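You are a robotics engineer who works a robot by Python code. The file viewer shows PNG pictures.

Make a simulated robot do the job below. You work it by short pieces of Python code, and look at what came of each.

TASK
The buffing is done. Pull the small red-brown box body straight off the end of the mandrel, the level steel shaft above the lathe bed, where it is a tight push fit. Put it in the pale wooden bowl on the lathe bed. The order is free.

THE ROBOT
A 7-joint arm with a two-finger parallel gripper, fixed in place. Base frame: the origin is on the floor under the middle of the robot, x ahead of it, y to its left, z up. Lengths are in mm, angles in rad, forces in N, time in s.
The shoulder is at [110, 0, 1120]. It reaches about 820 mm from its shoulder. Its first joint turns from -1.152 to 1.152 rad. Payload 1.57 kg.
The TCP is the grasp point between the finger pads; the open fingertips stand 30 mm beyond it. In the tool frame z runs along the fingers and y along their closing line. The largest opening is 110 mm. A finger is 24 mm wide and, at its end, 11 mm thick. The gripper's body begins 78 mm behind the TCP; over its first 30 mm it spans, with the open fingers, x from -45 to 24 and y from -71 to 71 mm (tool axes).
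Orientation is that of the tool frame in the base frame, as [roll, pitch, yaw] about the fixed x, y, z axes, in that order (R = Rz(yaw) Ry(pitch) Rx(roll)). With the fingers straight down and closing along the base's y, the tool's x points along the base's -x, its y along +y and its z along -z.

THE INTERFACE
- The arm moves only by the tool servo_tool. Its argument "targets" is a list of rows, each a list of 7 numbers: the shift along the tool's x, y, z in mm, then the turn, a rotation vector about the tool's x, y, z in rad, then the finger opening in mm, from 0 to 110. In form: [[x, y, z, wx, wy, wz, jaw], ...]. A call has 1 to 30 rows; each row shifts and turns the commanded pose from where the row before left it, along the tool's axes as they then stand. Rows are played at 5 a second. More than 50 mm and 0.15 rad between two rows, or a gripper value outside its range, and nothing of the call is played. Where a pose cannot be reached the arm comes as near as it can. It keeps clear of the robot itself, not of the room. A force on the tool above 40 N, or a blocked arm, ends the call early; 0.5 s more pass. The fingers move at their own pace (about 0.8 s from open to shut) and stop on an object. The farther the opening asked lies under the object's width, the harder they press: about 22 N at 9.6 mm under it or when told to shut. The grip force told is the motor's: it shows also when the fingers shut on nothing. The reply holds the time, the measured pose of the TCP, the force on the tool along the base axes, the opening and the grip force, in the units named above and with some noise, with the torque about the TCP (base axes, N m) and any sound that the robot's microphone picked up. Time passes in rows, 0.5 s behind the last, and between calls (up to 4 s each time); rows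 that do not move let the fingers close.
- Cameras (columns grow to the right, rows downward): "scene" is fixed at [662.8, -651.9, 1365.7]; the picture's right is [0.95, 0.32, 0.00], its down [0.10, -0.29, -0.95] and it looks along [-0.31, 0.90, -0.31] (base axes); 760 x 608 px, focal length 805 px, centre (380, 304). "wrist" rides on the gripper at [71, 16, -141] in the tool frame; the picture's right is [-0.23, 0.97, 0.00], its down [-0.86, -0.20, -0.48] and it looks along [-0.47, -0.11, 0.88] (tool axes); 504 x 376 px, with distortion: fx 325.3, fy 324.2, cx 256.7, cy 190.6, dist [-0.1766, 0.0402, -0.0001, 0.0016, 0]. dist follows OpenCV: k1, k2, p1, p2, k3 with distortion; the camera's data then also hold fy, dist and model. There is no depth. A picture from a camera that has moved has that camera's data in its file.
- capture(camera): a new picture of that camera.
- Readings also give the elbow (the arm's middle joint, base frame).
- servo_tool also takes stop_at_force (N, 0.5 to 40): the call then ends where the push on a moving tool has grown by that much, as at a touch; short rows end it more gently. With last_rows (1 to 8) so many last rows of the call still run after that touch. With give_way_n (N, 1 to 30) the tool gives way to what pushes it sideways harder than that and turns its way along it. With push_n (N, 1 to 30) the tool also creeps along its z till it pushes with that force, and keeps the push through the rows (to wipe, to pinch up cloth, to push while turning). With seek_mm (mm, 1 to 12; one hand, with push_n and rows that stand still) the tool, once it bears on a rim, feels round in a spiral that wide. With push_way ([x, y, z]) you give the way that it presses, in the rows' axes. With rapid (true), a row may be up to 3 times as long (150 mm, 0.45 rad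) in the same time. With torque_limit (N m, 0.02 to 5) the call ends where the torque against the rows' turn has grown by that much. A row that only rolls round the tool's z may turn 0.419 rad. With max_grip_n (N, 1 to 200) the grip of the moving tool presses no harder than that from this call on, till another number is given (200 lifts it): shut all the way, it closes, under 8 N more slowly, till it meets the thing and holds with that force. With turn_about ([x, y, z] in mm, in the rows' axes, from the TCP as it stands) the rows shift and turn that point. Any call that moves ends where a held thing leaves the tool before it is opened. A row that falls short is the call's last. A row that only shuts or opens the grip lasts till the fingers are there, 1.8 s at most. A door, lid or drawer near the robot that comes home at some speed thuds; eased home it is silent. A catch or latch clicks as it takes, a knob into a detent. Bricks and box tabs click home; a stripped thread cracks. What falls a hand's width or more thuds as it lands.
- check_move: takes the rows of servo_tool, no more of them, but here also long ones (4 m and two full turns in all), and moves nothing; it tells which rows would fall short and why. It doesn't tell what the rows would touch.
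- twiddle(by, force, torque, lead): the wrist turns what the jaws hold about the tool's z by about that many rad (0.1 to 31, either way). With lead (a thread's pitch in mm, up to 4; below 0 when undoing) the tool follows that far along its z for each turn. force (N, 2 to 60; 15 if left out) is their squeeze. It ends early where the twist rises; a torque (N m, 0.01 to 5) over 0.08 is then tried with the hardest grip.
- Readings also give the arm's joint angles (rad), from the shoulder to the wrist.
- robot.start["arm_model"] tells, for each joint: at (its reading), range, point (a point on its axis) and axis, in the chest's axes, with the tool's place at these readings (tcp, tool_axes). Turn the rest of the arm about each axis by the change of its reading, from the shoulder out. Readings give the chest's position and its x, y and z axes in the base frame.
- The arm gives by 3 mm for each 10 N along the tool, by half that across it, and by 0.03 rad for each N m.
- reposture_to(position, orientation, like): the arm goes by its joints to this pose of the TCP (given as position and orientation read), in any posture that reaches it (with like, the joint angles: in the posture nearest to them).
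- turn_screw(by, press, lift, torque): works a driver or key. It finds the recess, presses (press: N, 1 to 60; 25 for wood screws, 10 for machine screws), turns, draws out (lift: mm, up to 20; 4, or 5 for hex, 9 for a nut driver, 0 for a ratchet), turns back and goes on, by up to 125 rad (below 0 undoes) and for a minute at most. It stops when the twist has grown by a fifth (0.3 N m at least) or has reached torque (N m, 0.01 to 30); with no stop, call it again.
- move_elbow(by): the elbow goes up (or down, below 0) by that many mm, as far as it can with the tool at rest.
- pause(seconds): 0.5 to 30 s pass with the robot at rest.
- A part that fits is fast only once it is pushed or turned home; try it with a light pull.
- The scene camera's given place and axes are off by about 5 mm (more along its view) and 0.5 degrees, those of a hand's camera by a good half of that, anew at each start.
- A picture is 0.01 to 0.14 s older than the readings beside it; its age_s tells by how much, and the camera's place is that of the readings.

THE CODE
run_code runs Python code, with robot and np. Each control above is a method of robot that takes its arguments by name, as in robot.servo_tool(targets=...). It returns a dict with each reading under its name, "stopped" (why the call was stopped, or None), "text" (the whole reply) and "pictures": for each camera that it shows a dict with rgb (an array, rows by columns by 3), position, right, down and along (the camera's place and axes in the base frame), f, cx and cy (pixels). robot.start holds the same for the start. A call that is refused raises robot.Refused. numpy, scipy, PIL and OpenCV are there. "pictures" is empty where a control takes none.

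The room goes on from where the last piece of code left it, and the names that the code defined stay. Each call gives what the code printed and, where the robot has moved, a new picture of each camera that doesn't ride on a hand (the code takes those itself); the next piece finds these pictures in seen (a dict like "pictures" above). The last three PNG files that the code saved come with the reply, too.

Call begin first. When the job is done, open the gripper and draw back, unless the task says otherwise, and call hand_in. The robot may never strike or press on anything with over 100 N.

Request:
begin()

```text
The code runs in /workdir/runs/start0.
time_s: 0.0
position: [404.3, 67.1, 1249.4]
orientation: [-3.141, 0.0, -3.14]
ft_force: [0.8, 0.3, 0.8]
torque: [-0.03, 0.0, -0.01]
opening: 110.1
gripper_force: 0.0
joint angles: [-0.372, 0.084, 0.007, 1.464, 0.0, 1.593, 0.379]
elbow: [159.5, 16.9, 1451.8]
chest position: [110.9, 0.7, 1120.9]
chest axes: [[1.0, 0.0, 0.0], [0.0, 1.0, 0.0], [0.0, 0.0, 1.0]]
at 0 s; pictures: scene
```

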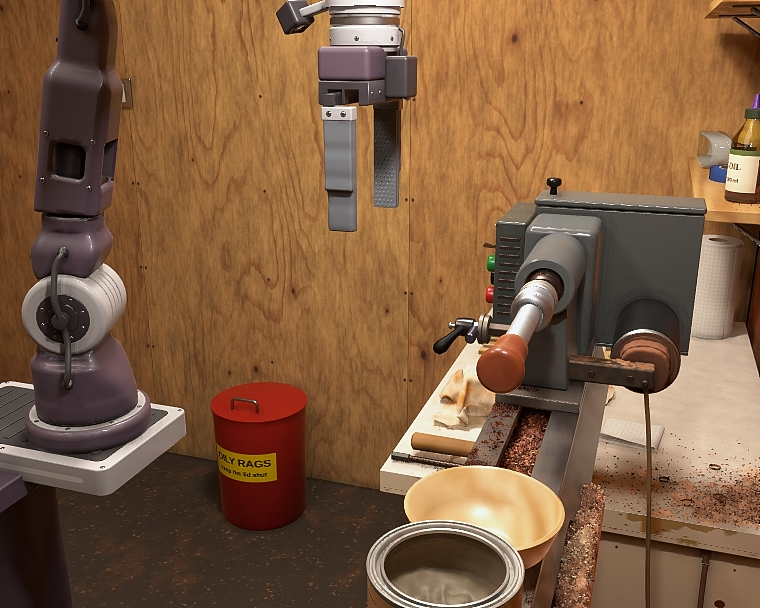

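```python
import numpy as np, json
from PIL import Image
print({k:(v if k not in('pictures',) else None) for k,v in robot.start.items()})
r=robot.capture(camera='wrist')
for k,v in r['pictures'].items():
    print(k,{a:b for a,b in v.items() if a!='rgb'})
    Image.fromarray(v['rgb']).resize((1008,752),Image.LANCZOS).save('w0.png')
p=robot.start['pictures']['scene']
print({a:b for a,b in p.items() if a!='rgb'})
Image.fromarray(p['rgb']).crop((360,160,760,608)).resize((1200,1344),Image.LANCZOS).save('s0.png')
```

```text
{'stopped': None, 'text': 'time_s: 0.0\nposition: [404.3, 67.1, 1249.4]\norientation: [-3.141, 0.0, -3.14]\nft_force: [0.8, 0.3, 0.8]\ntorque: [-0.03, 0.0, -0.01]\nopening: 110.1\ngripper_force: 0.0\njoint angles: [-0.372, 0.084, 0.007, 1.464, 0.0, 1.593, 0.379]\nelbow: [159.5, 16.9, 1451.8]\nchest position: [110.9, 0.7, 1120.9]\nchest axes: [[1.0, 0.0, 0.0], [0.0, 1.0, 0.0], [0.0, 0.0, 1.0]]', 'time_s': 0.0, 'position': [404.3, 67.1, 1249.4], 'orientation': [-3.141, 0.0, -3.14], 'ft_force': [0.8, 0.3, 0.8], 'torque': [-0.03, 0.0, -0.01], 'opening': 110.1, 'gripper_force': 0.0, 'joint angles': [-0.372, 0.084, 0.007, 1.464, 0.0, 1.593, 0.379], 'elbow': [159.5, 16.9, 1451.8], 'chest position': [110.9, 0.7, 1120.9], 'chest axes': [[1.0, 0.0, 0.0], [0.0, 1.0, 0.0], [0.0, 0.0, 1.0]], 'pictures': None, 'arm_model': {'at': [-0.37245, 0.08343, 0.00681, 1.46468, -0.00052, 1.59349, 0.37926], 'range': [[-1.11701, 1.11701], [-1.46608, 2.05949], [-2.56563, 2.56563], [0.03491, 2.56563], [-2.86234, 2.86234], [-2.00713, 2.00713], [-3.00197, 3.00197]], 'point': [[0.0, 0.0, -114.0], [0.0, 0.0, 0.0], [7.8, 3.1, 100.6], [51.1, 20.1, 333.0], [122.9, 48.7, 361.7], [293.9, 67.0, 365.4], [293.9, 67.0, 301.4]], 'axis': [[0.0, 0.0, -1.0], [-0.3639, 0.9315, 0.0], [0.0777, 0.0303,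 0.9965], [-0.3702, 0.929, 0.0006], [0.9287, 0.37, 0.0227], [-0.3701, 0.929, 0.0], [0.0, 0.0, -1.0]], 'slides': [False, False, False, False, False, False, False], 'tcp': [293.9, 67.0, 128.4], 'tool_axes': [[-1.0, 0.0001, 0.0], [0.0001, 1.0, 0.0], [0.0, 0.0, -1.0]]}}
wrist {'position': array([ 332.8,   84.5, 1387.7]), 'right': array([ 2.275e-01,  9.738e-01, -6.000e-04]), 'down': array([ 0.8557, -0.1995,  0.4775]), 'along': array([ 0.4649, -0.1092, -0.8786]), 'f': 325.3, 'cx': 256.7, 'cy': 190.6, 'fy': 324.2, 'dist': array([-1.766e-01,  4.020e-02, -1.000e-04,  1.600e-03,  0.000e+00]), 'model': 'radial', 'age_s': 0.04}
{'position': array([ 662.8, -651.9, 1365.7]), 'right': array([0.9465, 0.3228, 0.    ]), 'down': array([ 0.0989, -0.29  , -0.9519]), 'along': array([-0.3073,  0.901 , -0.3064]), 'f': 805.1, 'cx': 380.0, 'cy': 304.0, 'age_s': 0.02}
at 0 s; pictures: w0.png, s0.png
```

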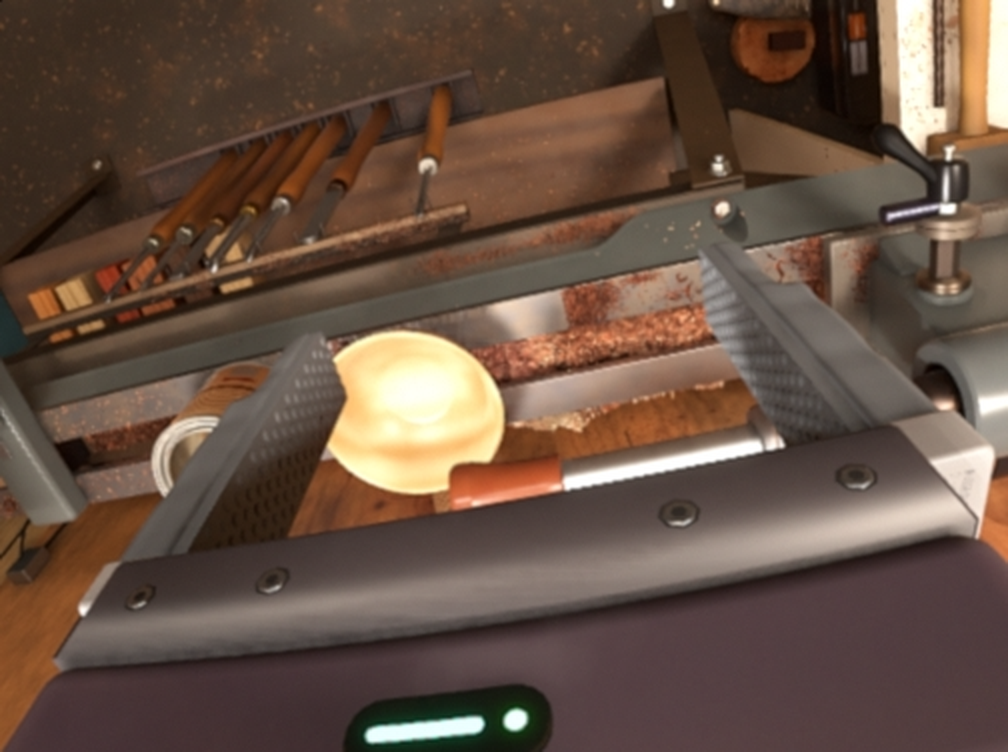

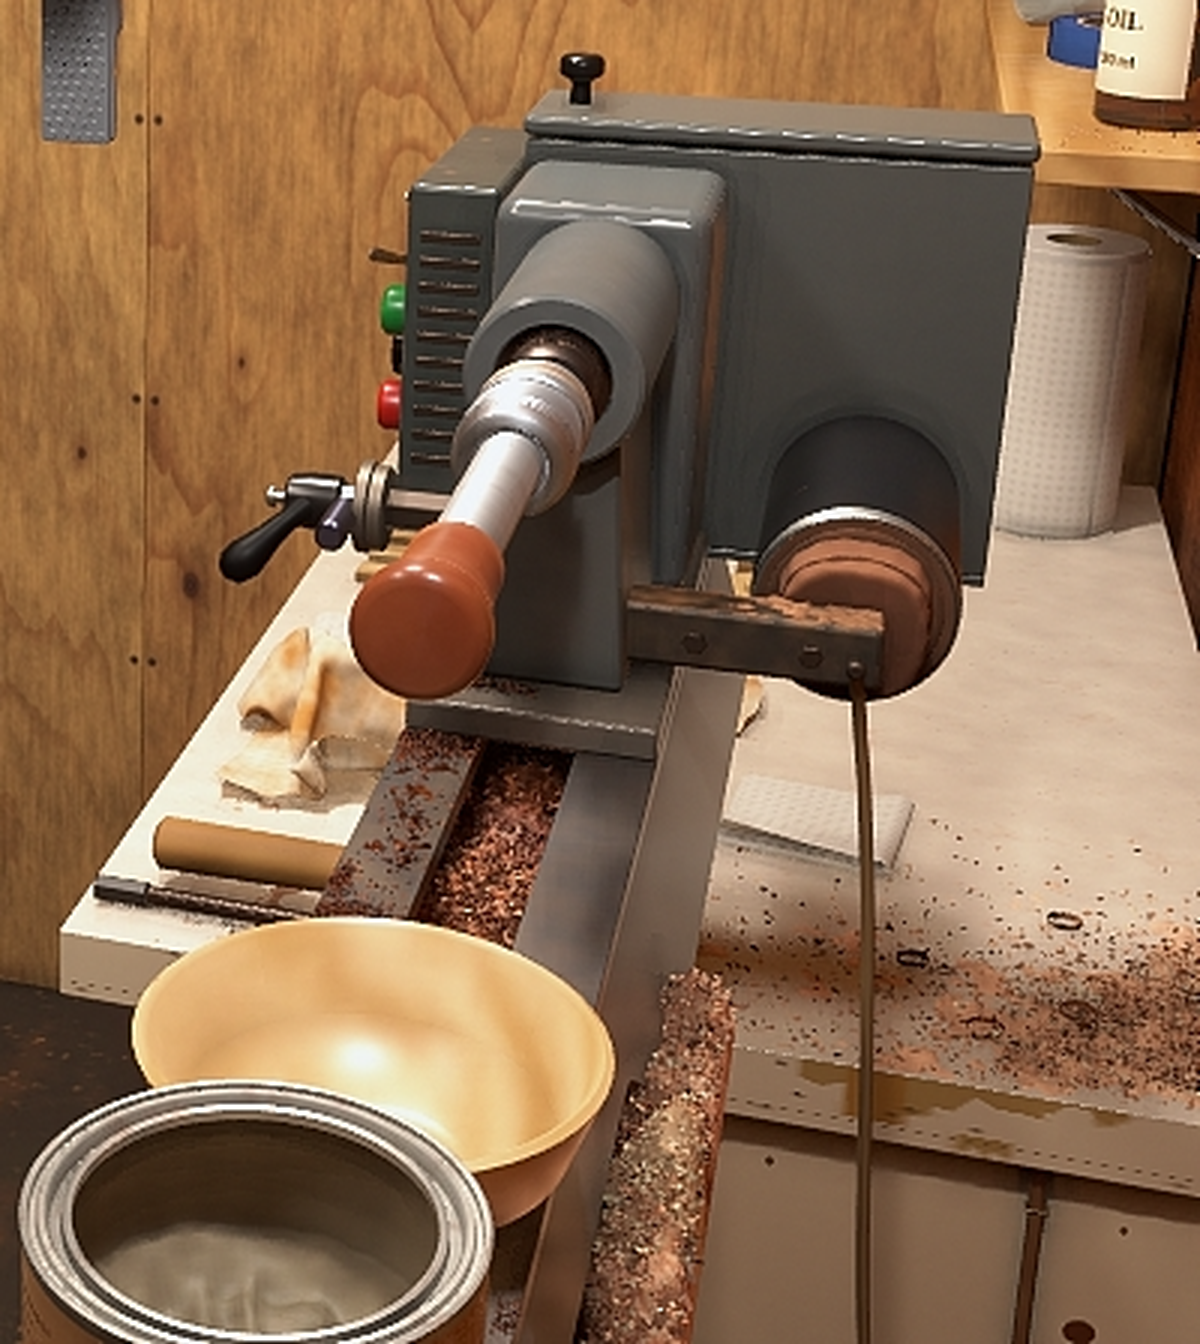

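```python
import cv2
from scipy.spatial.transform import Rotation as Rot
S0=robot.start['pictures']['scene']; W0=r['pictures']['wrist']
def ray(c,u,v):
    if 'dist' in c:
        K=np.array([[c['f'],0,c['cx']],[0,c['fy'],c['cy']],[0,0,1.]])
        x,y=cv2.undistortPointsIter(np.array([[[u,v]]],float),K,np.array(c['dist']),None,None,(3,100,1e-9))[0,0]
    else:
        x,y=(u-c['cx'])/c['f'],(v-c['cy'])/c['f']
    d=x*np.array(c['right'])+y*np.array(c['down'])+np.array(c['along'])
    return np.array(c['position'],float),d/np.linalg.norm(d)
def proj(c,P):
    P=np.atleast_2d(P)-np.array(c['position'])
    x=P@c['right'];y=P@c['down'];z=P@c['along']
    x=x/z;y=y/z
    if 'dist' in c:
        k1,k2,p1,p2,k3=c['dist'];r2=x*x+y*y
        g=1+k1*r2+k2*r2*r2+k3*r2**3
        x,y=x*g+2*p1*x*y+p2*(r2+2*x*x),y*g+p1*(r2+2*y*y)+2*p2*x*y
        return np.c_[c['f']*x+c['cx'],c['fy']*y+c['cy']]
    return np.c_[c['f']*x+c['cx'],c['f']*y+c['cy']]
def tri(*rs):
    A=np.zeros((3,3));b=np.zeros(3)
    for o,d in rs:
        M=np.eye(3)-np.outer(d,d);A+=M;b+=M@o
    P=np.linalg.solve(A,b)
    return P,[round(float(np.linalg.norm(np.cross(P-o,d))),1) for o,d in rs]
def atz(rr,z):
    o,d=rr;return o+d*(z-o[2])/d[2]
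np.set_printoptions(precision=3,suppress=True)
print('box end',tri(ray(S0,501,370),ray(W0,225,244)))
print('box mouth',tri(ray(S0,513,349),ray(W0,281,237)))
print('shaft root',tri(ray(S0,529,313),ray(W0,378,219)))
print('bowl',tri(ray(S0,484,508),ray(W0,208,206)))
```

```text
box end (array([ 550.403,   -2.312, 1094.289]), [2.6, 2.6])
box mouth (array([ 552.639,   60.778, 1092.765]), [0.4, 0.4])
shaft root (array([ 551.465,  169.693, 1094.711]), [1.4, 1.4])
bowl (array([553.007, -41.717, 982.898]), [2.7, 2.7])
at 0 s; pictures: none, as the robot has not moved
```

```python
state={'r':robot.start}
def pose(r=None):
    r=r or state['r']
    return np.array(r['position'],float),Rot.from_euler('xyz',r['orientation'])
def rows_to(P,R,jaw,step=30,ang=0.12,frm=None):
    p0,R0=frm or pose()
    P=np.array(P,float)
    rv=(R0.inv()*R).as_rotvec()
    n=int(max(1,np.ceil(np.linalg.norm(P-p0)/step),np.ceil(np.linalg.norm(rv)/ang)))
    rows=[];Rc=R0
    for i in range(n):
        d=Rc.inv().apply((P-p0)/n)
        rows.append([*map(float,d),*map(float,rv/n),float(jaw)])
        Rc=Rc*Rot.from_rotvec(rv/n)
    return rows
def show(r):
    print({k:r.get(k) for k in('stopped','time_s','position','orientation','ft_force','torque','opening','gripper_force','joint angles','elbow')})
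def servo(rows,**kw):
    r=robot.servo_tool(targets=rows,**kw);state['r']=r;print(r['text']);return r
def goto(P,R,jaw,step=30,ang=0.12,**kw):
    return servo(rows_to(P,R,jaw,step,ang),**kw)
def Rax(x,z):
    x=np.array(x,float);z=np.array(z,float);z/=np.linalg.norm(z);x-=z*(x@z);x/=np.linalg.norm(x)
    return Rot.from_matrix(np.c_[x,np.cross(z,x),z])
def wrist(name,sc=2):
    c=robot.capture(camera='wrist')['pictures']['wrist']
    Image.fromarray(c['rgb']).resize((504*sc,376*sc),Image.LANCZOS).save(name);return c
Rd0=Rax([-1,0,0],[0,0,-1])
RdA=Rax([0,-1,0],[0,0,-1])
RdB=Rax([0,1,0],[0,0,-1])
for R in (RdA,RdB):
    print(robot.check_move(targets=rows_to([552,30,1093],R,110))['text'])
goto([520,30,1220],Rd0,110)
W1=wrist('w1.png')
```

```text
every row is in reach
every row is in reach
time_s: 1.5
position: [518.1, 28.2, 1219.2]
orientation: [3.141, -0.004, 3.141]
ft_force: [-0.6, 0.1, 0.1]
torque: [0.01, -0.02, 0.01]
opening: 110.1
gripper_force: 0.1
joint angles: [-0.197, 0.435, -0.03, 1.077, 0.014, 1.634, 0.171]
elbow: [272.4, 32.5, 1415.0]
joints allow a turn about the tool's z of: [3.142, -3.491]
chest position: [110.9, 0.7, 1120.9]
chest axes: [[1.0, 0.0, 0.0], [0.0, 1.0, 0.0], [0.0, 0.0, 1.0]]
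at 2 s; pictures: scene, w1.png
```

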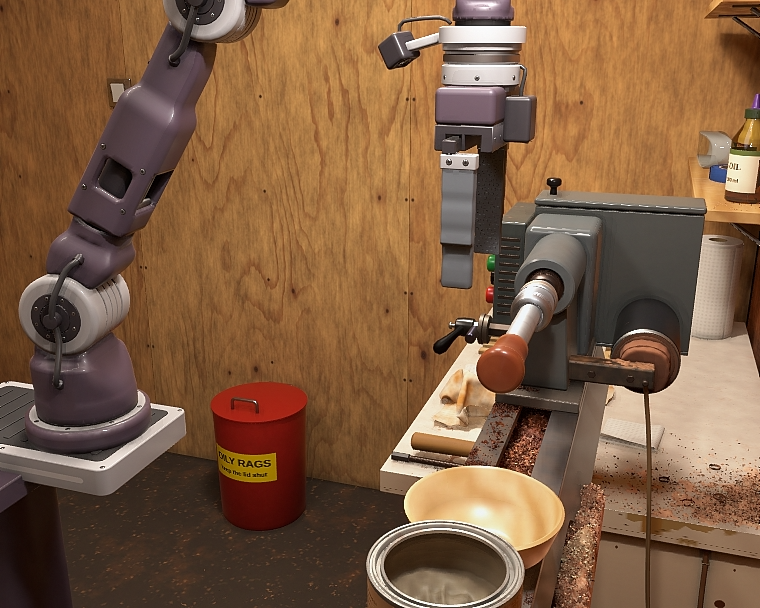

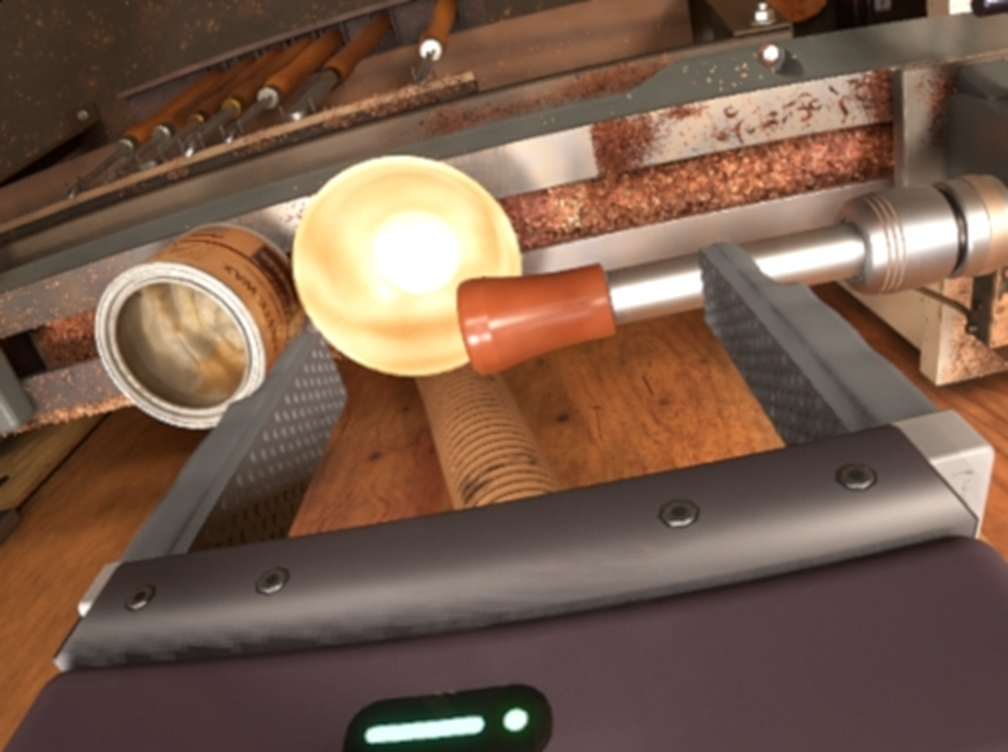

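```python
def crop(c,box,sc,name):
    im=Image.fromarray(c['rgb']).crop(box);im=im.resize((im.width*sc,im.height*sc),Image.BICUBIC);im.save(name)
goto([590,30,1220],Rd0,110)
W2=wrist('w2.png')
goto([552,30,1200],RdA,110)
W3=wrist('w3.png')
```

```text
time_s: 2.7
position: [589.7, 32.0, 1219.1]
orientation: [-3.139, 0.004, -3.141]
ft_force: [-0.1, -0.3, 0.1]
torque: [-0.04, -0.02, -0.03]
opening: 110.1
gripper_force: 0.2
joint angles: [-0.086, 0.822, 0.457, 0.346, -0.368, 1.998, 0.248]
elbow: [368.4, 33.5, 1332.4]
joints allow a turn about the tool's z of: [2.618, -3.491]
chest position: [110.9, 0.7, 1120.9]
chest axes: [[1.0, 0.0, 0.0], [0.0, 1.0, 0.0], [0.0, 0.0, 1.0]]
time_s: 5.9
position: [552.6, 28.6, 1200.1]
orientation: [-3.141, 0.001, -1.57]
ft_force: [-0.2, 0.1, -0.4]
torque: [0.01, -0.01, 0.01]
opening: 110.1
gripper_force: 0.0
joint angles: [0.159, 0.569, 0.672, 1.021, -0.34, 1.649, -1.168]
elbow: [307.9, -19.3, 1393.1]
joints allow a turn about the tool's z of: [4.538, -2.269]
chest position: [110.9, 0.7, 1120.9]
chest axes: [[1.0, 0.0, 0.0], [0.0, 1.0, 0.0], [0.0, 0.0, 1.0]]
at 6 s; pictures: scene, w2.png, w3.png
```

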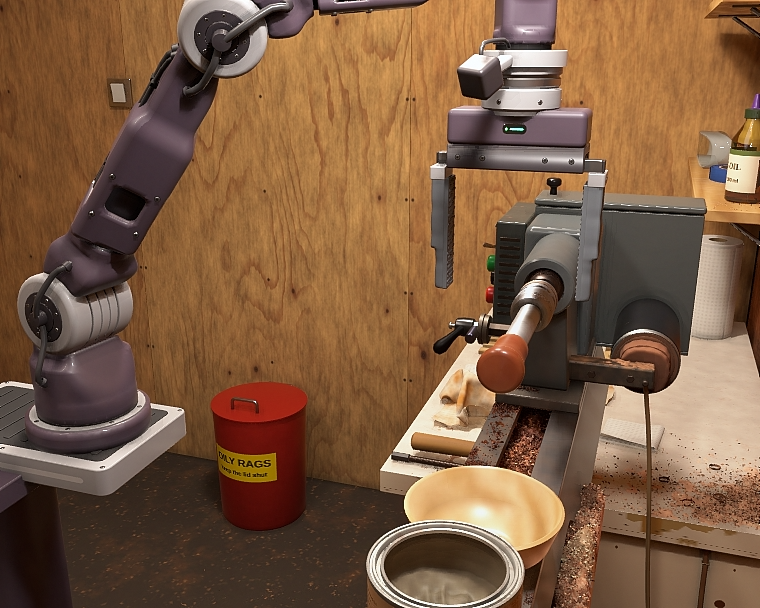

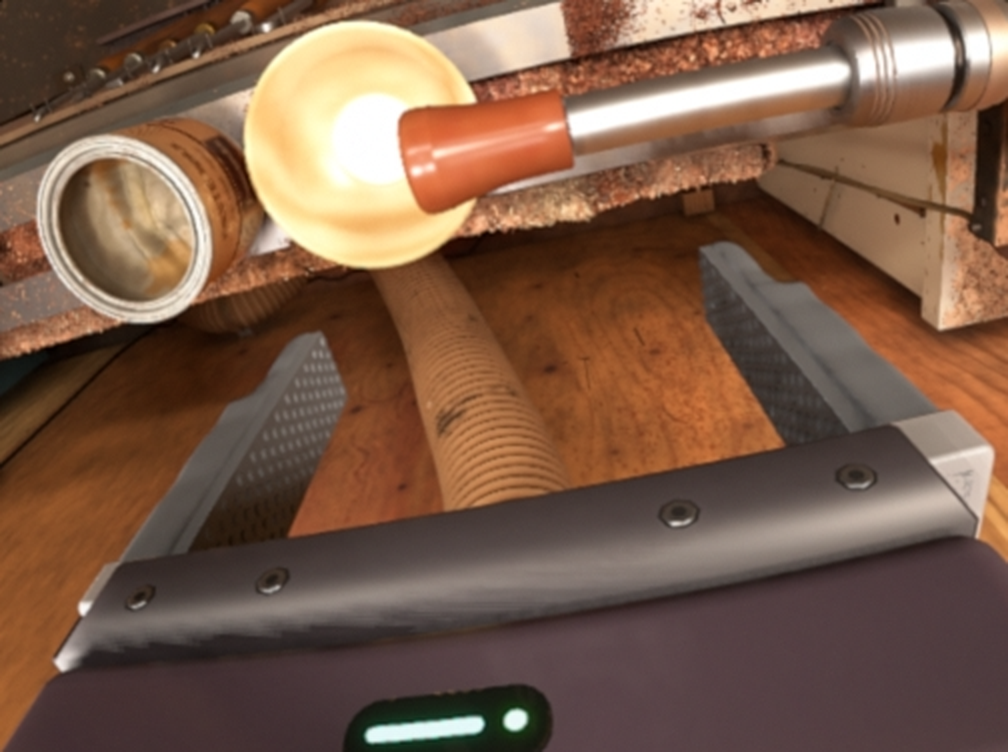

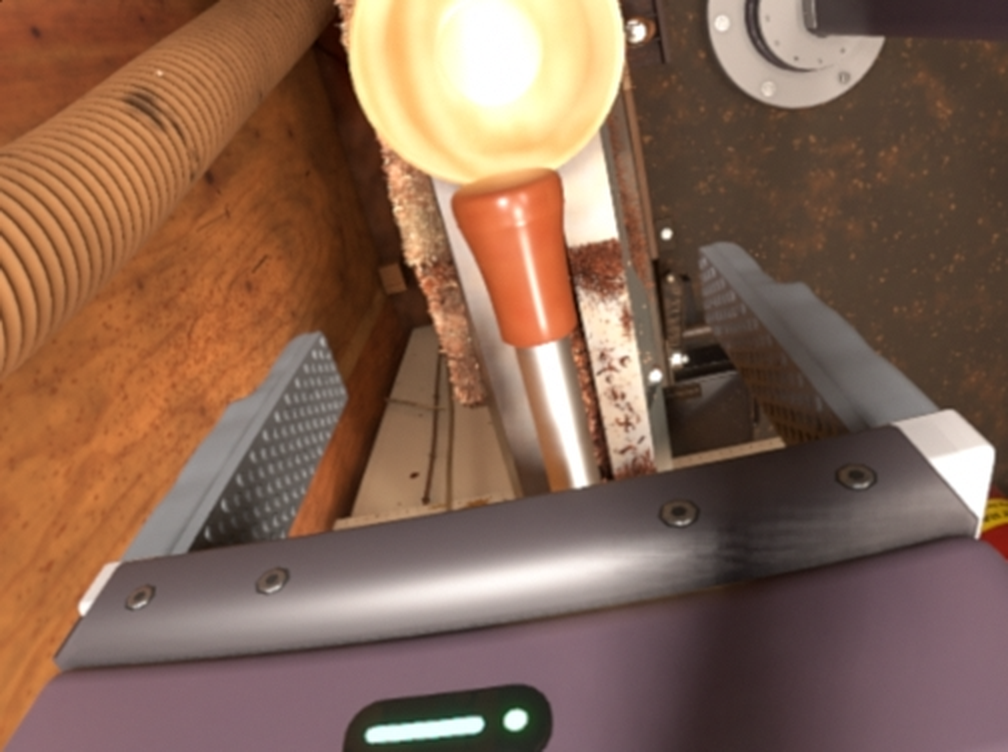

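```python
from PIL import ImageDraw
def gridcrop(c,box,sc,name,pts=None,g=10):
    im=Image.fromarray(c['rgb']).crop(box);im=im.resize((im.width*sc,im.height*sc),Image.BICUBIC)
    d=ImageDraw.Draw(im)
    if g:
        for u in range((box[0]//g+1)*g,box[2],g):
            x=(u-box[0]+.5)*sc;d.line([x,0,x,8],fill=(0,255,255));d.text((x-8,9),str(u),fill=(0,255,255))
        for v in range((box[1]//g+1)*g,box[3],g):
            y=(v-box[1]+.5)*sc;d.line([0,y,8,y],fill=(0,255,255));d.text((10,y-5),str(v),fill=(0,255,255))
    if pts is not None:
        for u,v in pts:
            x=(u-box[0]+.5)*sc;y=(v-box[1]+.5)*sc;d.ellipse([x-1,y-1,x+1,y+1],fill=(0,255,0))
    im.save(name)
gridcrop(W1,(215,95,455,200),6,'a.png')
gridcrop(W2,(190,5,440,115),6,'b.png')
gridcrop(W3,(205,70,325,255),6,'c.png')
```

```text
at 6 s; pictures: a.png, b.png, c.png
```

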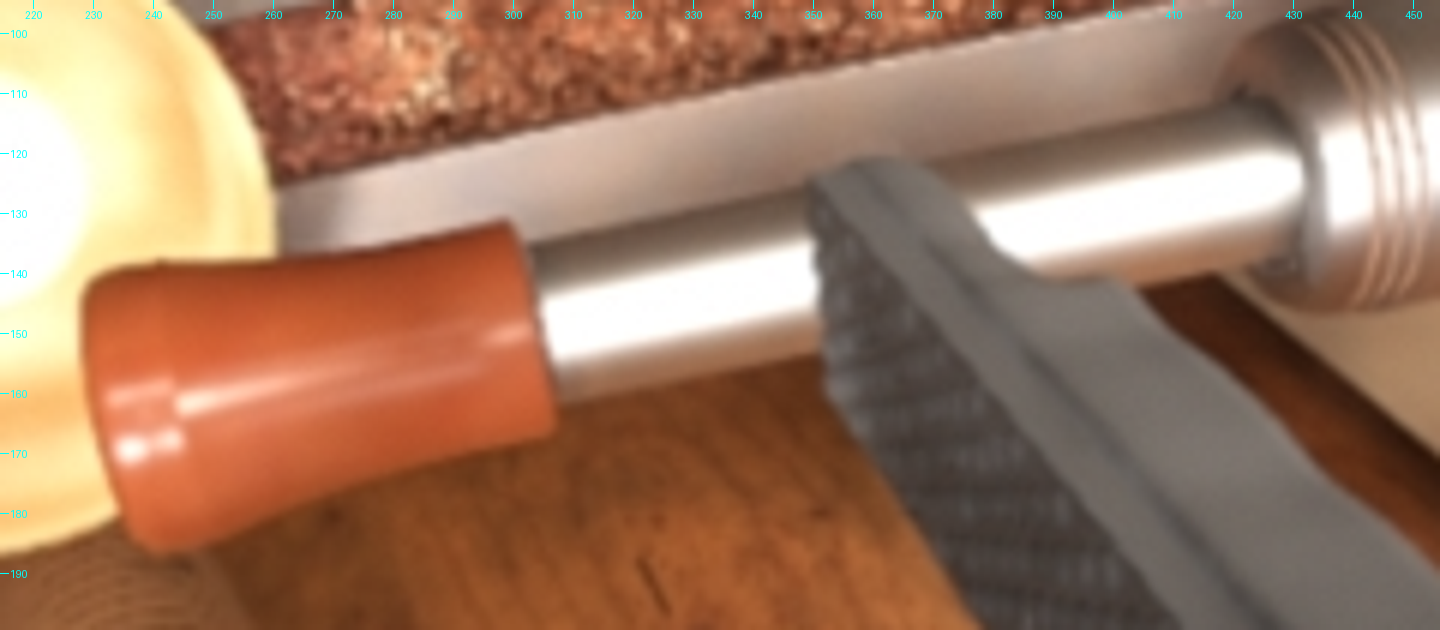

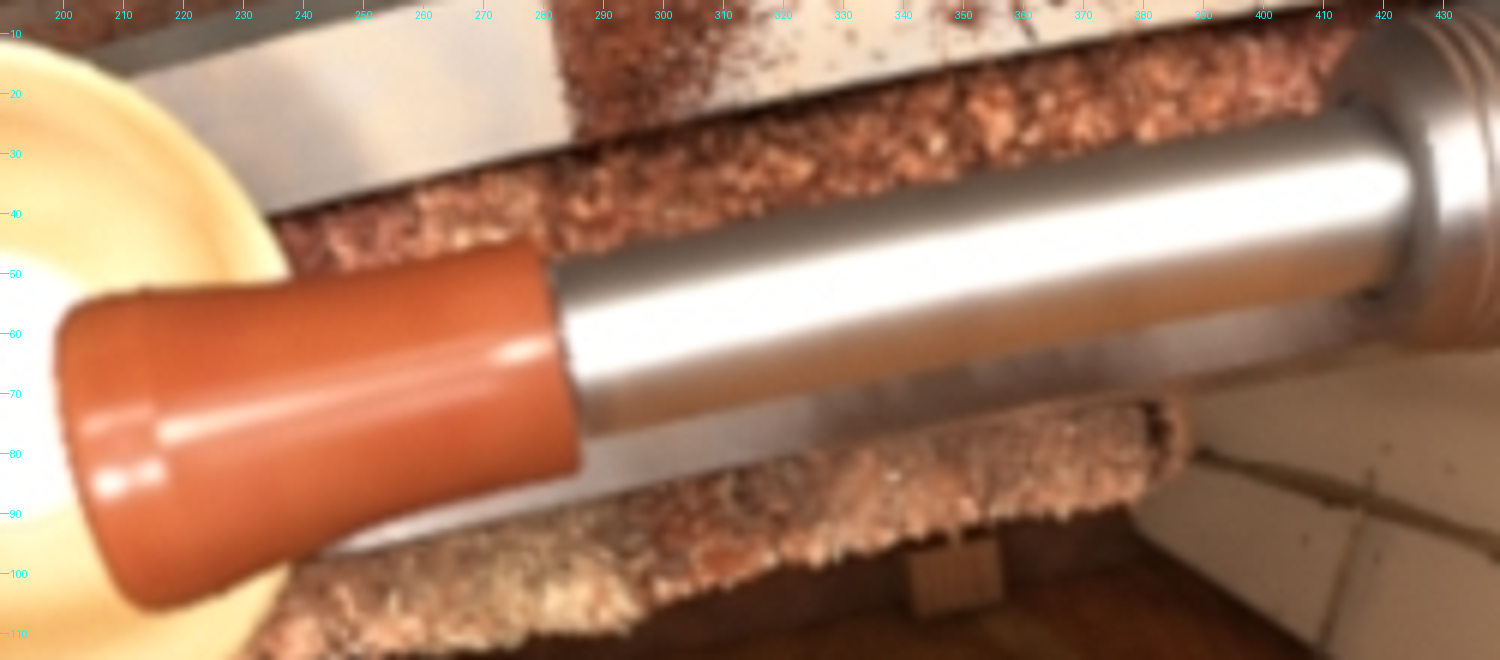

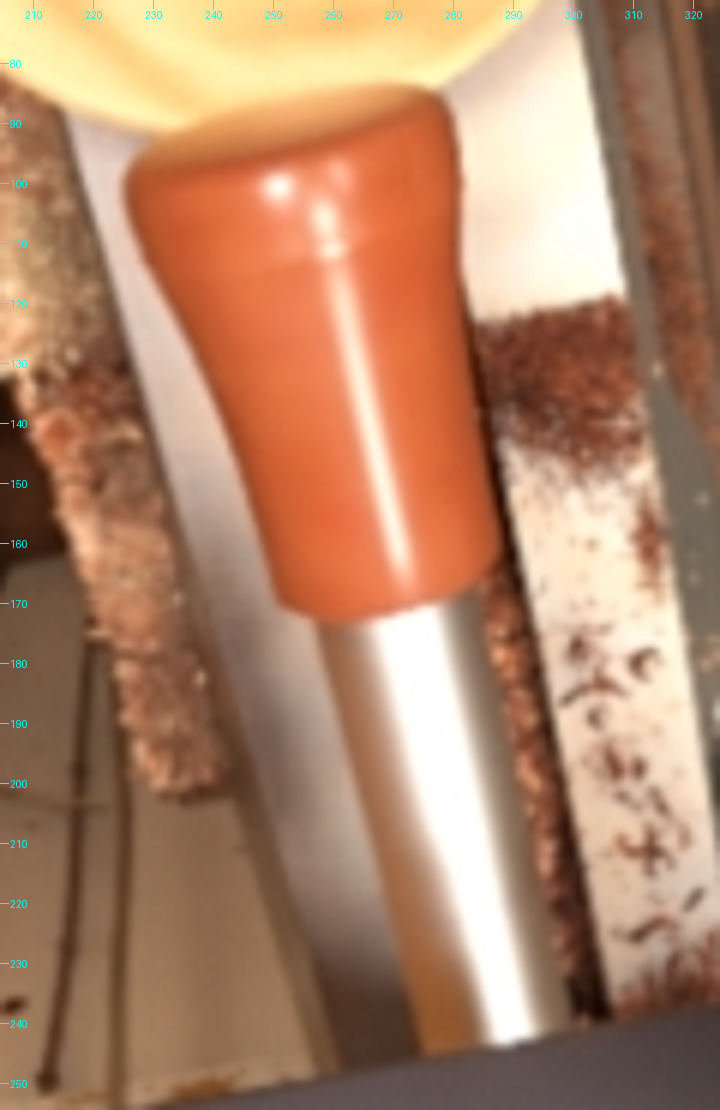

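```python
from scipy.optimize import least_squares
def cv_(box,sc,pts): return [(box[0]+x/sc-.5,box[1]+y/sc-.5) for x,y in pts]
b1=(215,95);b2=(190,5);b3=(205,70)
E=[(W1,cv_(b1,6,[(540,241),(790,188),(960,155),(1220,102),(570,402),(810,355),(1130,289),(1210,274)])),
   (W2,cv_(b2,6,[(570,260),(900,190),(1300,113),(600,436),(900,374),(1320,297)])),
   (W3,cv_(b3,6,[(318,630),(365,830),(418,1045),(480,600),(523,820),(565,1010)]))]
def axis(p):
    a=np.array([p[0],30,p[1]]);d=np.array([p[2],1,p[3]]);return a,d/np.linalg.norm(d)
def dl(rr,a,d):
    o,e=rr;n=np.cross(e,d);n/=np.linalg.norm(n);return (o-a)@n
def res(p):
    a,d=axis(p);return [abs(dl(ray(c,*q),a,d))-p[4] for c,Q in E for q in Q]
f=least_squares(res,[552,1093,0,0,12]);print(f.x,np.round(f.fun,2))
a,d=axis(f.x)
def prof(c,Q):
    for q in Q:
        o,e=ray(c,*q)
        A=np.c_[d,-e];t=np.linalg.lstsq(A,o-a,rcond=None)[0]
        print(np.round((a+d*t[0])[1],1),round(dl((o,e),a,d),1),end=' | ')
    print()
prof(W1,cv_(b1,6,[(100,272),(160,261),(280,259),(400,244),(505,221),(555,432),(430,457),(300,500),(190,550),(150,550)]))
prof(W2,cv_(b2,6,[(80,298),(145,290),(290,283),(420,261),(530,238),(582,470),(450,497),(300,555),(190,605),(150,610)]))
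prof(W3,cv_(b3,6,[(125,190),(145,260),(220,400),(278,600),(500,545),(475,380),(462,200),(452,105)]))
# rim fits
def rimfit(views,x0):
    def res(p):
        return [np.linalg.norm(atz(ray(c,*q),p[2])[:2]-p[:2])-p[3] for c,Q in views for q in Q]
    f=least_squares(res,x0);return f.x,np.round(f.fun,1)
h=lambda Q:[(x/2-.25,y/2-.25) for x,y in Q]
s3=lambda Q:[(360+x/3-.33,160+y/3-.33) for x,y in Q]
print('bowl',rimfit([(W1,h([(405,156),(293,262),(521,262),(405,376),(330,183),(485,185)])),(W2,h([(355,21),(244,140),(370,268),(470,90),(280,232)])),(W3,h([(350,40),(625,40),(400,156),(590,140)])),(S0,s3([(133,1030),(350,917),(615,1055),(500,1168),(520,952)]))],[553,-42,983,70]))
print('tin',rimfit([(W1,h([(96,330),(170,262),(265,350),(195,428)])),(W2,h([(37,210),(115,133),(212,240),(135,323)])),(S0,s3([(20,1215),(250,1080),(494,1240)]))],[553,-182,1040,50]))
```

```text
[ 550.645 1109.417    0.005   -0.011   11.169] [ 0.36  0.52  0.35  0.66 -0.21  0.13  0.    0.15 -1.93 -1.67 -0.88  1.19
  1.18  1.18 -1.63 -1.13 -0.89  0.91  0.6   1.1 ]
4.2 -20.2 | 12.7 -19.9 | 28.9 -16.6 | 45.3 -15.1 | 60.0 -15.2 | 60.9 14.6 | 43.4 14.4 | 24.6 16.6 | 8.2 20.3 | 2.7 19.1 | 
5.0 -18.5 | 13.0 -17.5 | 30.5 -14.1 | 46.5 -13.1 | 60.1 -12.8 | 60.6 16.0 | 43.9 15.7 | 24.0 18.6 | 9.0 21.5 | 3.8 20.9 | 
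5.0 18.8 | 13.8 18.7 | 33.4 14.3 | 61.9 13.6 | 61.3 -16.0 | 38.4 -17.1 | 15.7 -19.8 | 4.3 -20.8 | 
bowl (array([553.039, -46.18 , 987.996,  69.406]), array([-3. , -0.8,  0.3,  4.2, -3.7,  0.1, -1.7, -0.3,  1.8, -1.4,  3.1,
       -4.3,  4. ,  1.5,  6.1,  1.5, -1.5, -3.1, -0.7, -2.1]))
tin (array([ 555.134, -186.837, 1024.015,   55.044]), array([-1.2, -1.7,  0.8,  2.9, -1.1,  0.6,  0.7,  1. ,  2.6, -0.5, -4.2]))
at 6 s; pictures: none, as the robot has not moved
```

```python
goto([551,44,1150],RdA,80,step=15)
r=robot.pause(seconds=0.6);state['r']=r;print(r['position'],r['orientation'])
W4=wrist('w4.png')
S4=robot.capture(camera='scene')['pictures']['scene'];P4=pose()
p,R=pose()
tips=[p+R.apply([sx*12,sy*(40+t),30]) for sx in(-1,1) for sy in(-1,1) for t in (0,11)]
gridcrop(S4,(430,260,600,410),7,'a.png',proj(S4,np.array(tips)))
gridcrop(W4,(140,80,370,280),5,'b.png',proj(W4,np.array(tips)))
```

```text
time_s: 7.2
position: [552.5, 45.0, 1150.4]
orientation: [-3.141, 0.001, -1.572]
ft_force: [-0.7, 0.4, -0.1]
torque: [-0.01, -0.03, -0.01]
opening: 79.7
gripper_force: 0.1
joint angles: [0.154, 0.56, 0.646, 1.239, -0.328, 1.442, -1.114]
elbow: [305.5, -13.5, 1393.3]
joints allow a turn about the tool's z of: [4.538, -2.443]
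chest position: [110.9, 0.7, 1120.9]
chest axes: [[1.0, 0.0, 0.0], [0.0, 1.0, 0.0], [0.0, 0.0, 1.0]]
[552.8, 44.8, 1150.5] [-3.141, 0.003, -1.572]
at 8 s; pictures: scene, w4.png, a.png, b.png
```

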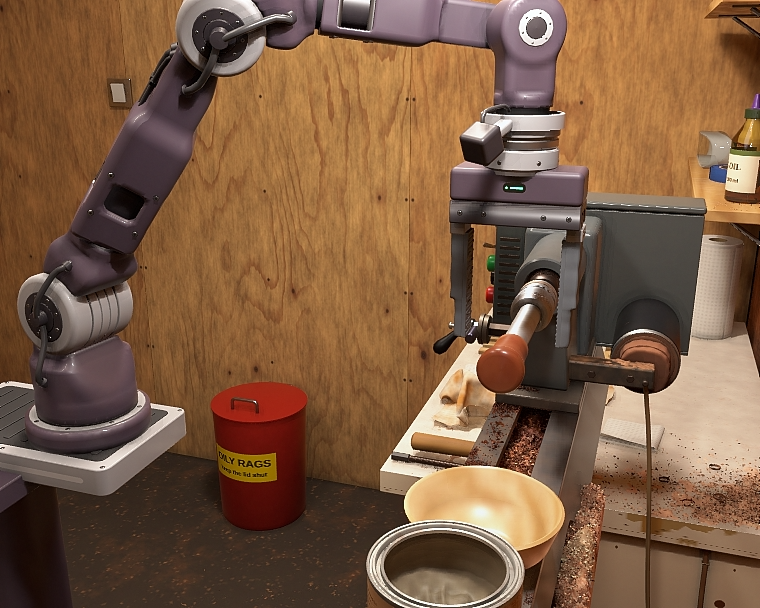

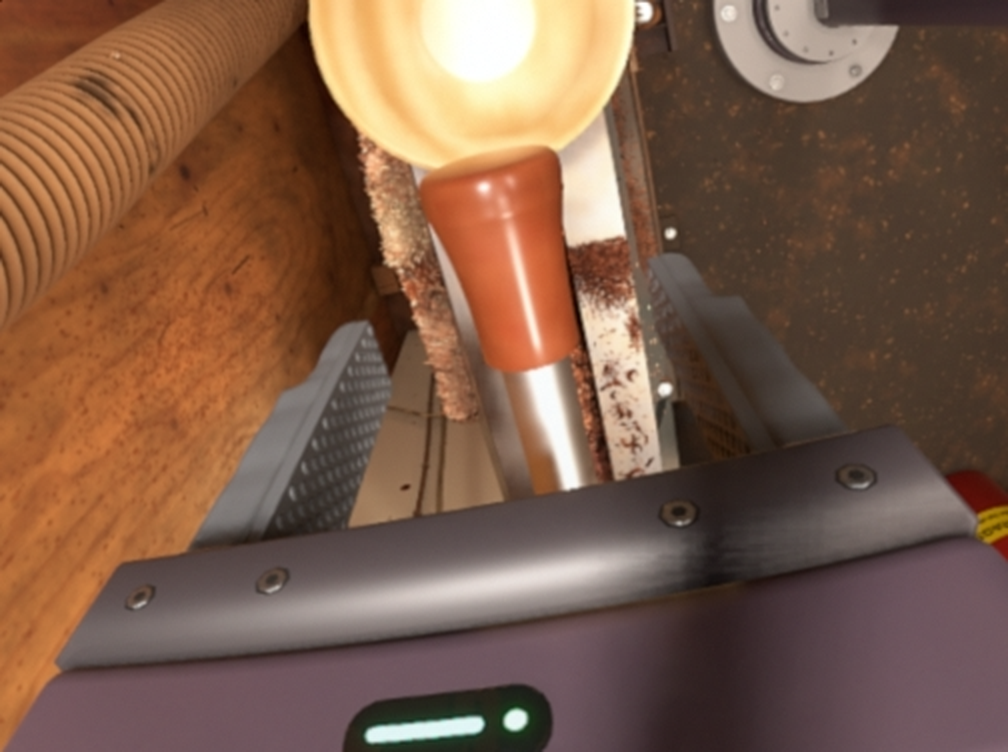

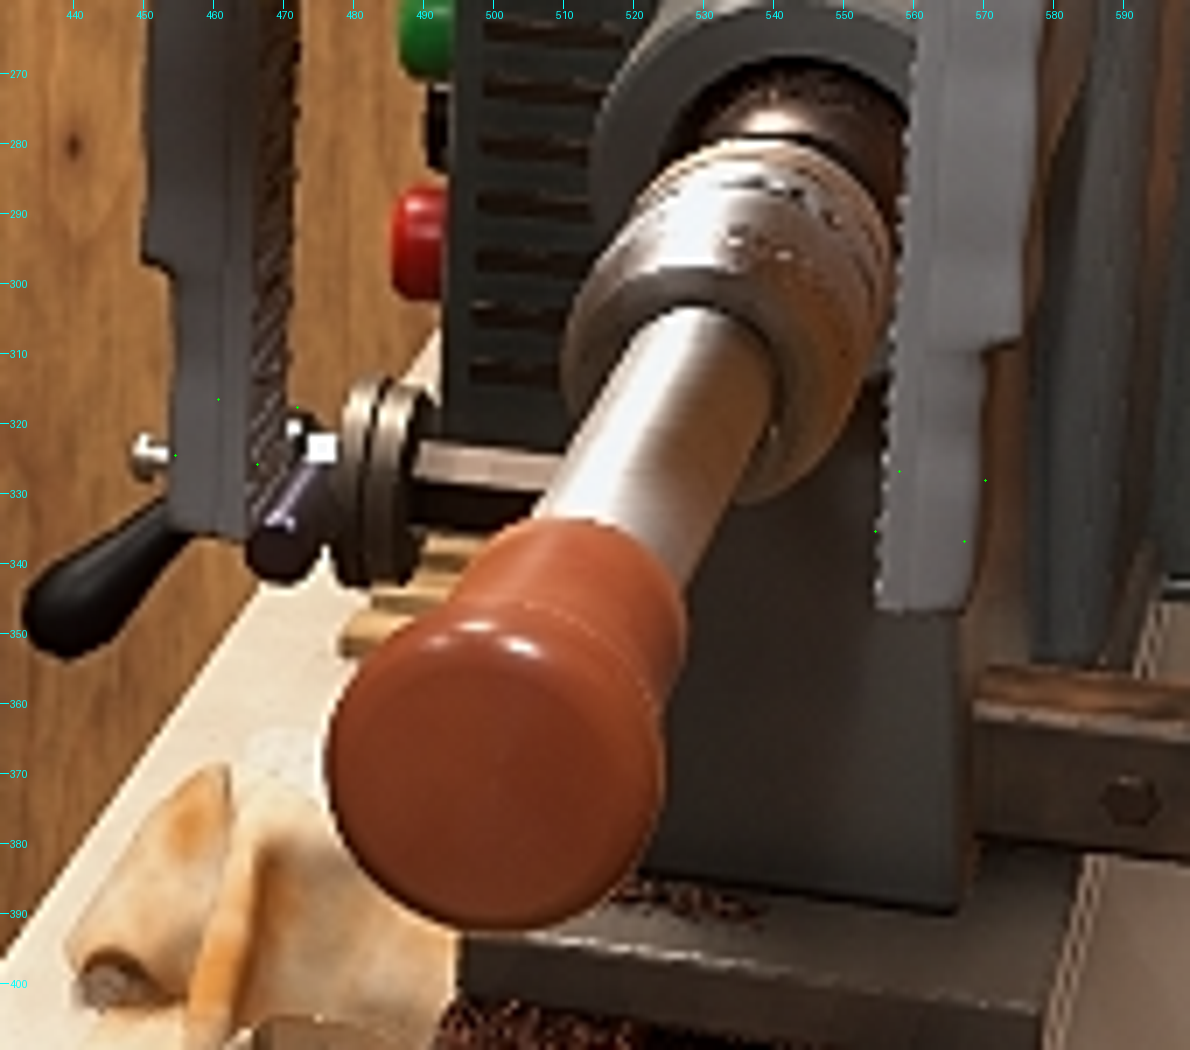

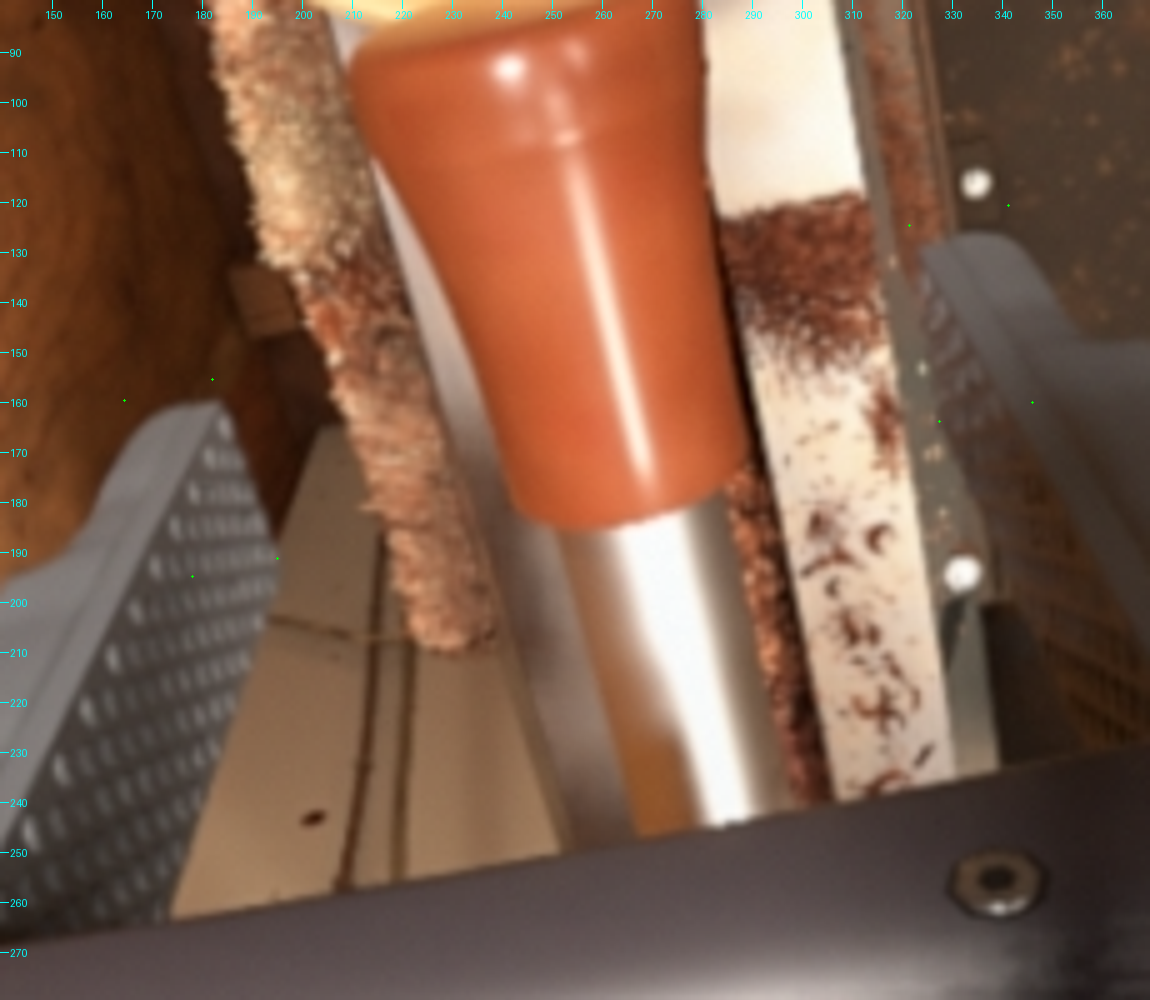

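```python
b4=(140,80);bs=(430,260)
E2=E+[(W4,cv_(b4,5,[(556,540),(596,690),(636,830),(724,495),(760,650),(792,795)])),
      (S4,cv_(bs,7,[(540,507),(590,445),(640,375),(688,585),(725,510),(765,430)]))]
ct=Rot.from_matrix(np.eye(3))
def adj(c,q):
    c=dict(c);M=np.c_[c['right'],c['down'],c['along']]
    c['position']=np.array(c['position'])+M@q[:3]
    M=M@Rot.from_rotvec(q[3:6]).as_matrix()
    c['right'],c['down'],c['along']=M.T;return c
def cam(c,p): return adj(c,p[5:11] if 'dist' in c else p[11:17])
p4,R4=P4
T=lambda x,y,z:p4+R4.apply([x,y,z])
tipS=list(zip([T(12,39.85,30),T(12,-39.85,30),T(12,-50.85,30)],cv_(bs,7,[(247,538),(877,610),(964,616)])))
tipW=list(zip([T(12,-39.85,30),T(-12,-39.85,30),T(12,39.85,30)],cv_(b4,5,[(222,400),(281,556),(918,245)])))
def res2(p):
    a,d=axis(p);o=[(abs(dl(ray(cam(c,p),*q),a,d))-p[4])/.5 for c,Q in E2 for q in Q]
    for P,q in tipS:o+=list((proj(cam(S4,p),P)[0]-q)/1)
    for P,q in tipW:o+=list((proj(cam(W4,p),P)[0]-q)/1.5)
    o+=list(p[5:8]/3)+list(p[8:11]/.005)+list(p[11:14]/6)+list(p[14:17]/.009)
    return np.array(o)
f=least_squares(res2,np.r_[552,1103,0,0,11,np.zeros(12)],x_scale=np.r_[1,1,.01,.01,1,1,1,1,.01,.01,.01,1,1,1,.01,.01,.01]);pc=f.x
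print(pc);print(np.round(f.fun,1));print('sd',np.sqrt(np.diag(np.linalg.inv(f.jac.T@f.jac)))[:5])
a,d=axis(pc);C=lambda c:cam(c,pc)
prof(C(W1),cv_(b1,6,[(100,272),(160,261),(280,259),(400,244),(505,221),(555,432),(430,457),(300,500),(190,550),(150,550)]))
prof(C(W2),cv_(b2,6,[(80,298),(145,290),(290,283),(420,261),(530,238),(582,470),(450,497),(300,555),(190,605),(150,610)]))
prof(C(W3),cv_(b3,6,[(125,190),(145,260),(220,400),(278,600),(500,545),(475,380),(462,200),(452,105)]))
BV=[(W1,h([(405,156),(293,262),(521,262),(405,376),(330,183),(485,185)])),(W2,h([(355,21),(244,140),(370,268),(470,90),(280,232)])),(W3,h([(350,40),(625,40),(400,156),(590,140)])),(S0,s3([(133,1030),(350,917),(615,1055),(500,1168),(520,952)]))]
print('bowl',rimfit([(C(c),Q) for c,Q in BV],[553,-42,983,70]))
TV=[(W1,h([(96,330),(170,262),(265,350),(195,428)])),(W2,h([(37,210),(115,133),(212,240),(135,323)])),(S0,s3([(20,1215),(250,1080),(494,1240)]))]
print('tin',rimfit([(C(c),Q) for c,Q in TV],[553,-182,1040,50]))
```

```text
[ 550.531 1104.917    0.006   -0.027   11.301   -0.176   -1.407   -0.636
    0.001   -0.003   -0.002    0.074   -2.249    0.006    0.01     0.001
   -0.003]
[ 0.9  1.   0.5  0.9 -0.3  0.7  0.8  1.2 -1.2 -0.7  1.   0.1  0.1  0.2
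 -1.1 -0.   0.5 -0.  -0.6  0.5  0.3  0.6  0.2 -0.6  0.3  1.   0.9 -1.4
 -2.7 -0.2 -1.1 -2.   1.1  0.1 -0.9 -0.3 -0.6  0.3  0.1 -1.   0.7  2.
 -0.4 -0.4 -0.1 -0.5 -0.2  0.2 -0.6 -0.5  0.  -0.4  0.   1.1  0.1 -0.3]
sd [0.446 1.373 0.005 0.013 0.099]
2.9 -20.8 | 11.5 -20.4 | 27.9 -17.0 | 44.7 -15.4 | 59.6 -15.5 | 60.4 14.8 | 42.6 14.6 | 23.5 16.7 | 6.8 20.4 | 1.2 19.2 | 
3.5 -20.1 | 11.7 -19.0 | 29.4 -15.6 | 45.7 -14.6 | 59.5 -14.3 | 60.1 15.0 | 43.0 14.7 | 22.8 17.6 | 7.5 20.6 | 2.3 20.0 | 
3.8 20.2 | 12.8 20.1 | 32.8 15.6 | 62.0 14.9 | 61.4 -15.3 | 38.0 -16.3 | 14.7 -19.1 | 3.1 -20.1 | 
bowl (array([551.445, -44.927, 998.063,  68.212]), array([-0.4, -0.4, -0.8,  0.1, -1.3,  1.4, -0.9, -0.5, -0.3, -1.5,  1.6,
       -1.9,  0.4,  0.4,  1.2,  0.8,  0.5, -0.6,  1.6,  0.7]))
tin (array([ 552.559, -182.873, 1031.367,   54.268]), array([-0.5, -0.7, -0.1,  1. , -0.9,  0.3,  0.2,  0.6,  1.5, -0.1, -1.4]))
at 8 s; pictures: none, as the robot has not moved
```

```python
goto([550.5,45,1116],RdA,56,step=8,stop_at_force=6)
r=robot.pause(seconds=0.8);state['r']=r;print(r['text'])
W5=wrist('w5.png')
S5=robot.capture(camera='scene')['pictures']['scene']
gridcrop(S5,(430,280,600,420),6,'a.png')
```

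```text
time_s: 9.6
position: [550.0, 43.6, 1115.5]
orientation: [-3.141, 0.001, -1.572]
ft_force: [-0.2, 0.0, -0.1]
torque: [-0.01, -0.01, 0.0]
opening: 56.1
gripper_force: 0.0
joint angles: [0.164, 0.567, 0.625, 1.372, -0.33, 1.306, -1.098]
elbow: [309.3, -16.8, 1390.5]
joints allow a turn about the tool's z of: [4.887, -2.443]
chest position: [110.9, 0.7, 1120.9]
chest axes: [[1.0, 0.0, 0.0], [0.0, 1.0, 0.0], [0.0, 0.0, 1.0]]
time_s: 10.4
position: [550.1, 43.6, 1115.7]
orientation: [-3.141, 0.003, -1.572]
ft_force: [0.3, -0.9, -0.2]
mean force: [-0.15, -0.01, -0.19]
torque: [-0.01, 0.02, -0.03]
opening: 56.1
gripper_force: 0.0
joint angles: [0.164, 0.567, 0.625, 1.37, -0.33, 1.306, -1.098]
elbow: [309.3, -16.8, 1390.5]
chest position: [110.9, 0.7, 1120.9]
chest axes: [[1.0, 0.0, 0.0], [0.0, 1.0, 0.0], [0.0, 0.0, 1.0]]
at 10 s; pictures: scene, w5.png, a.png
```

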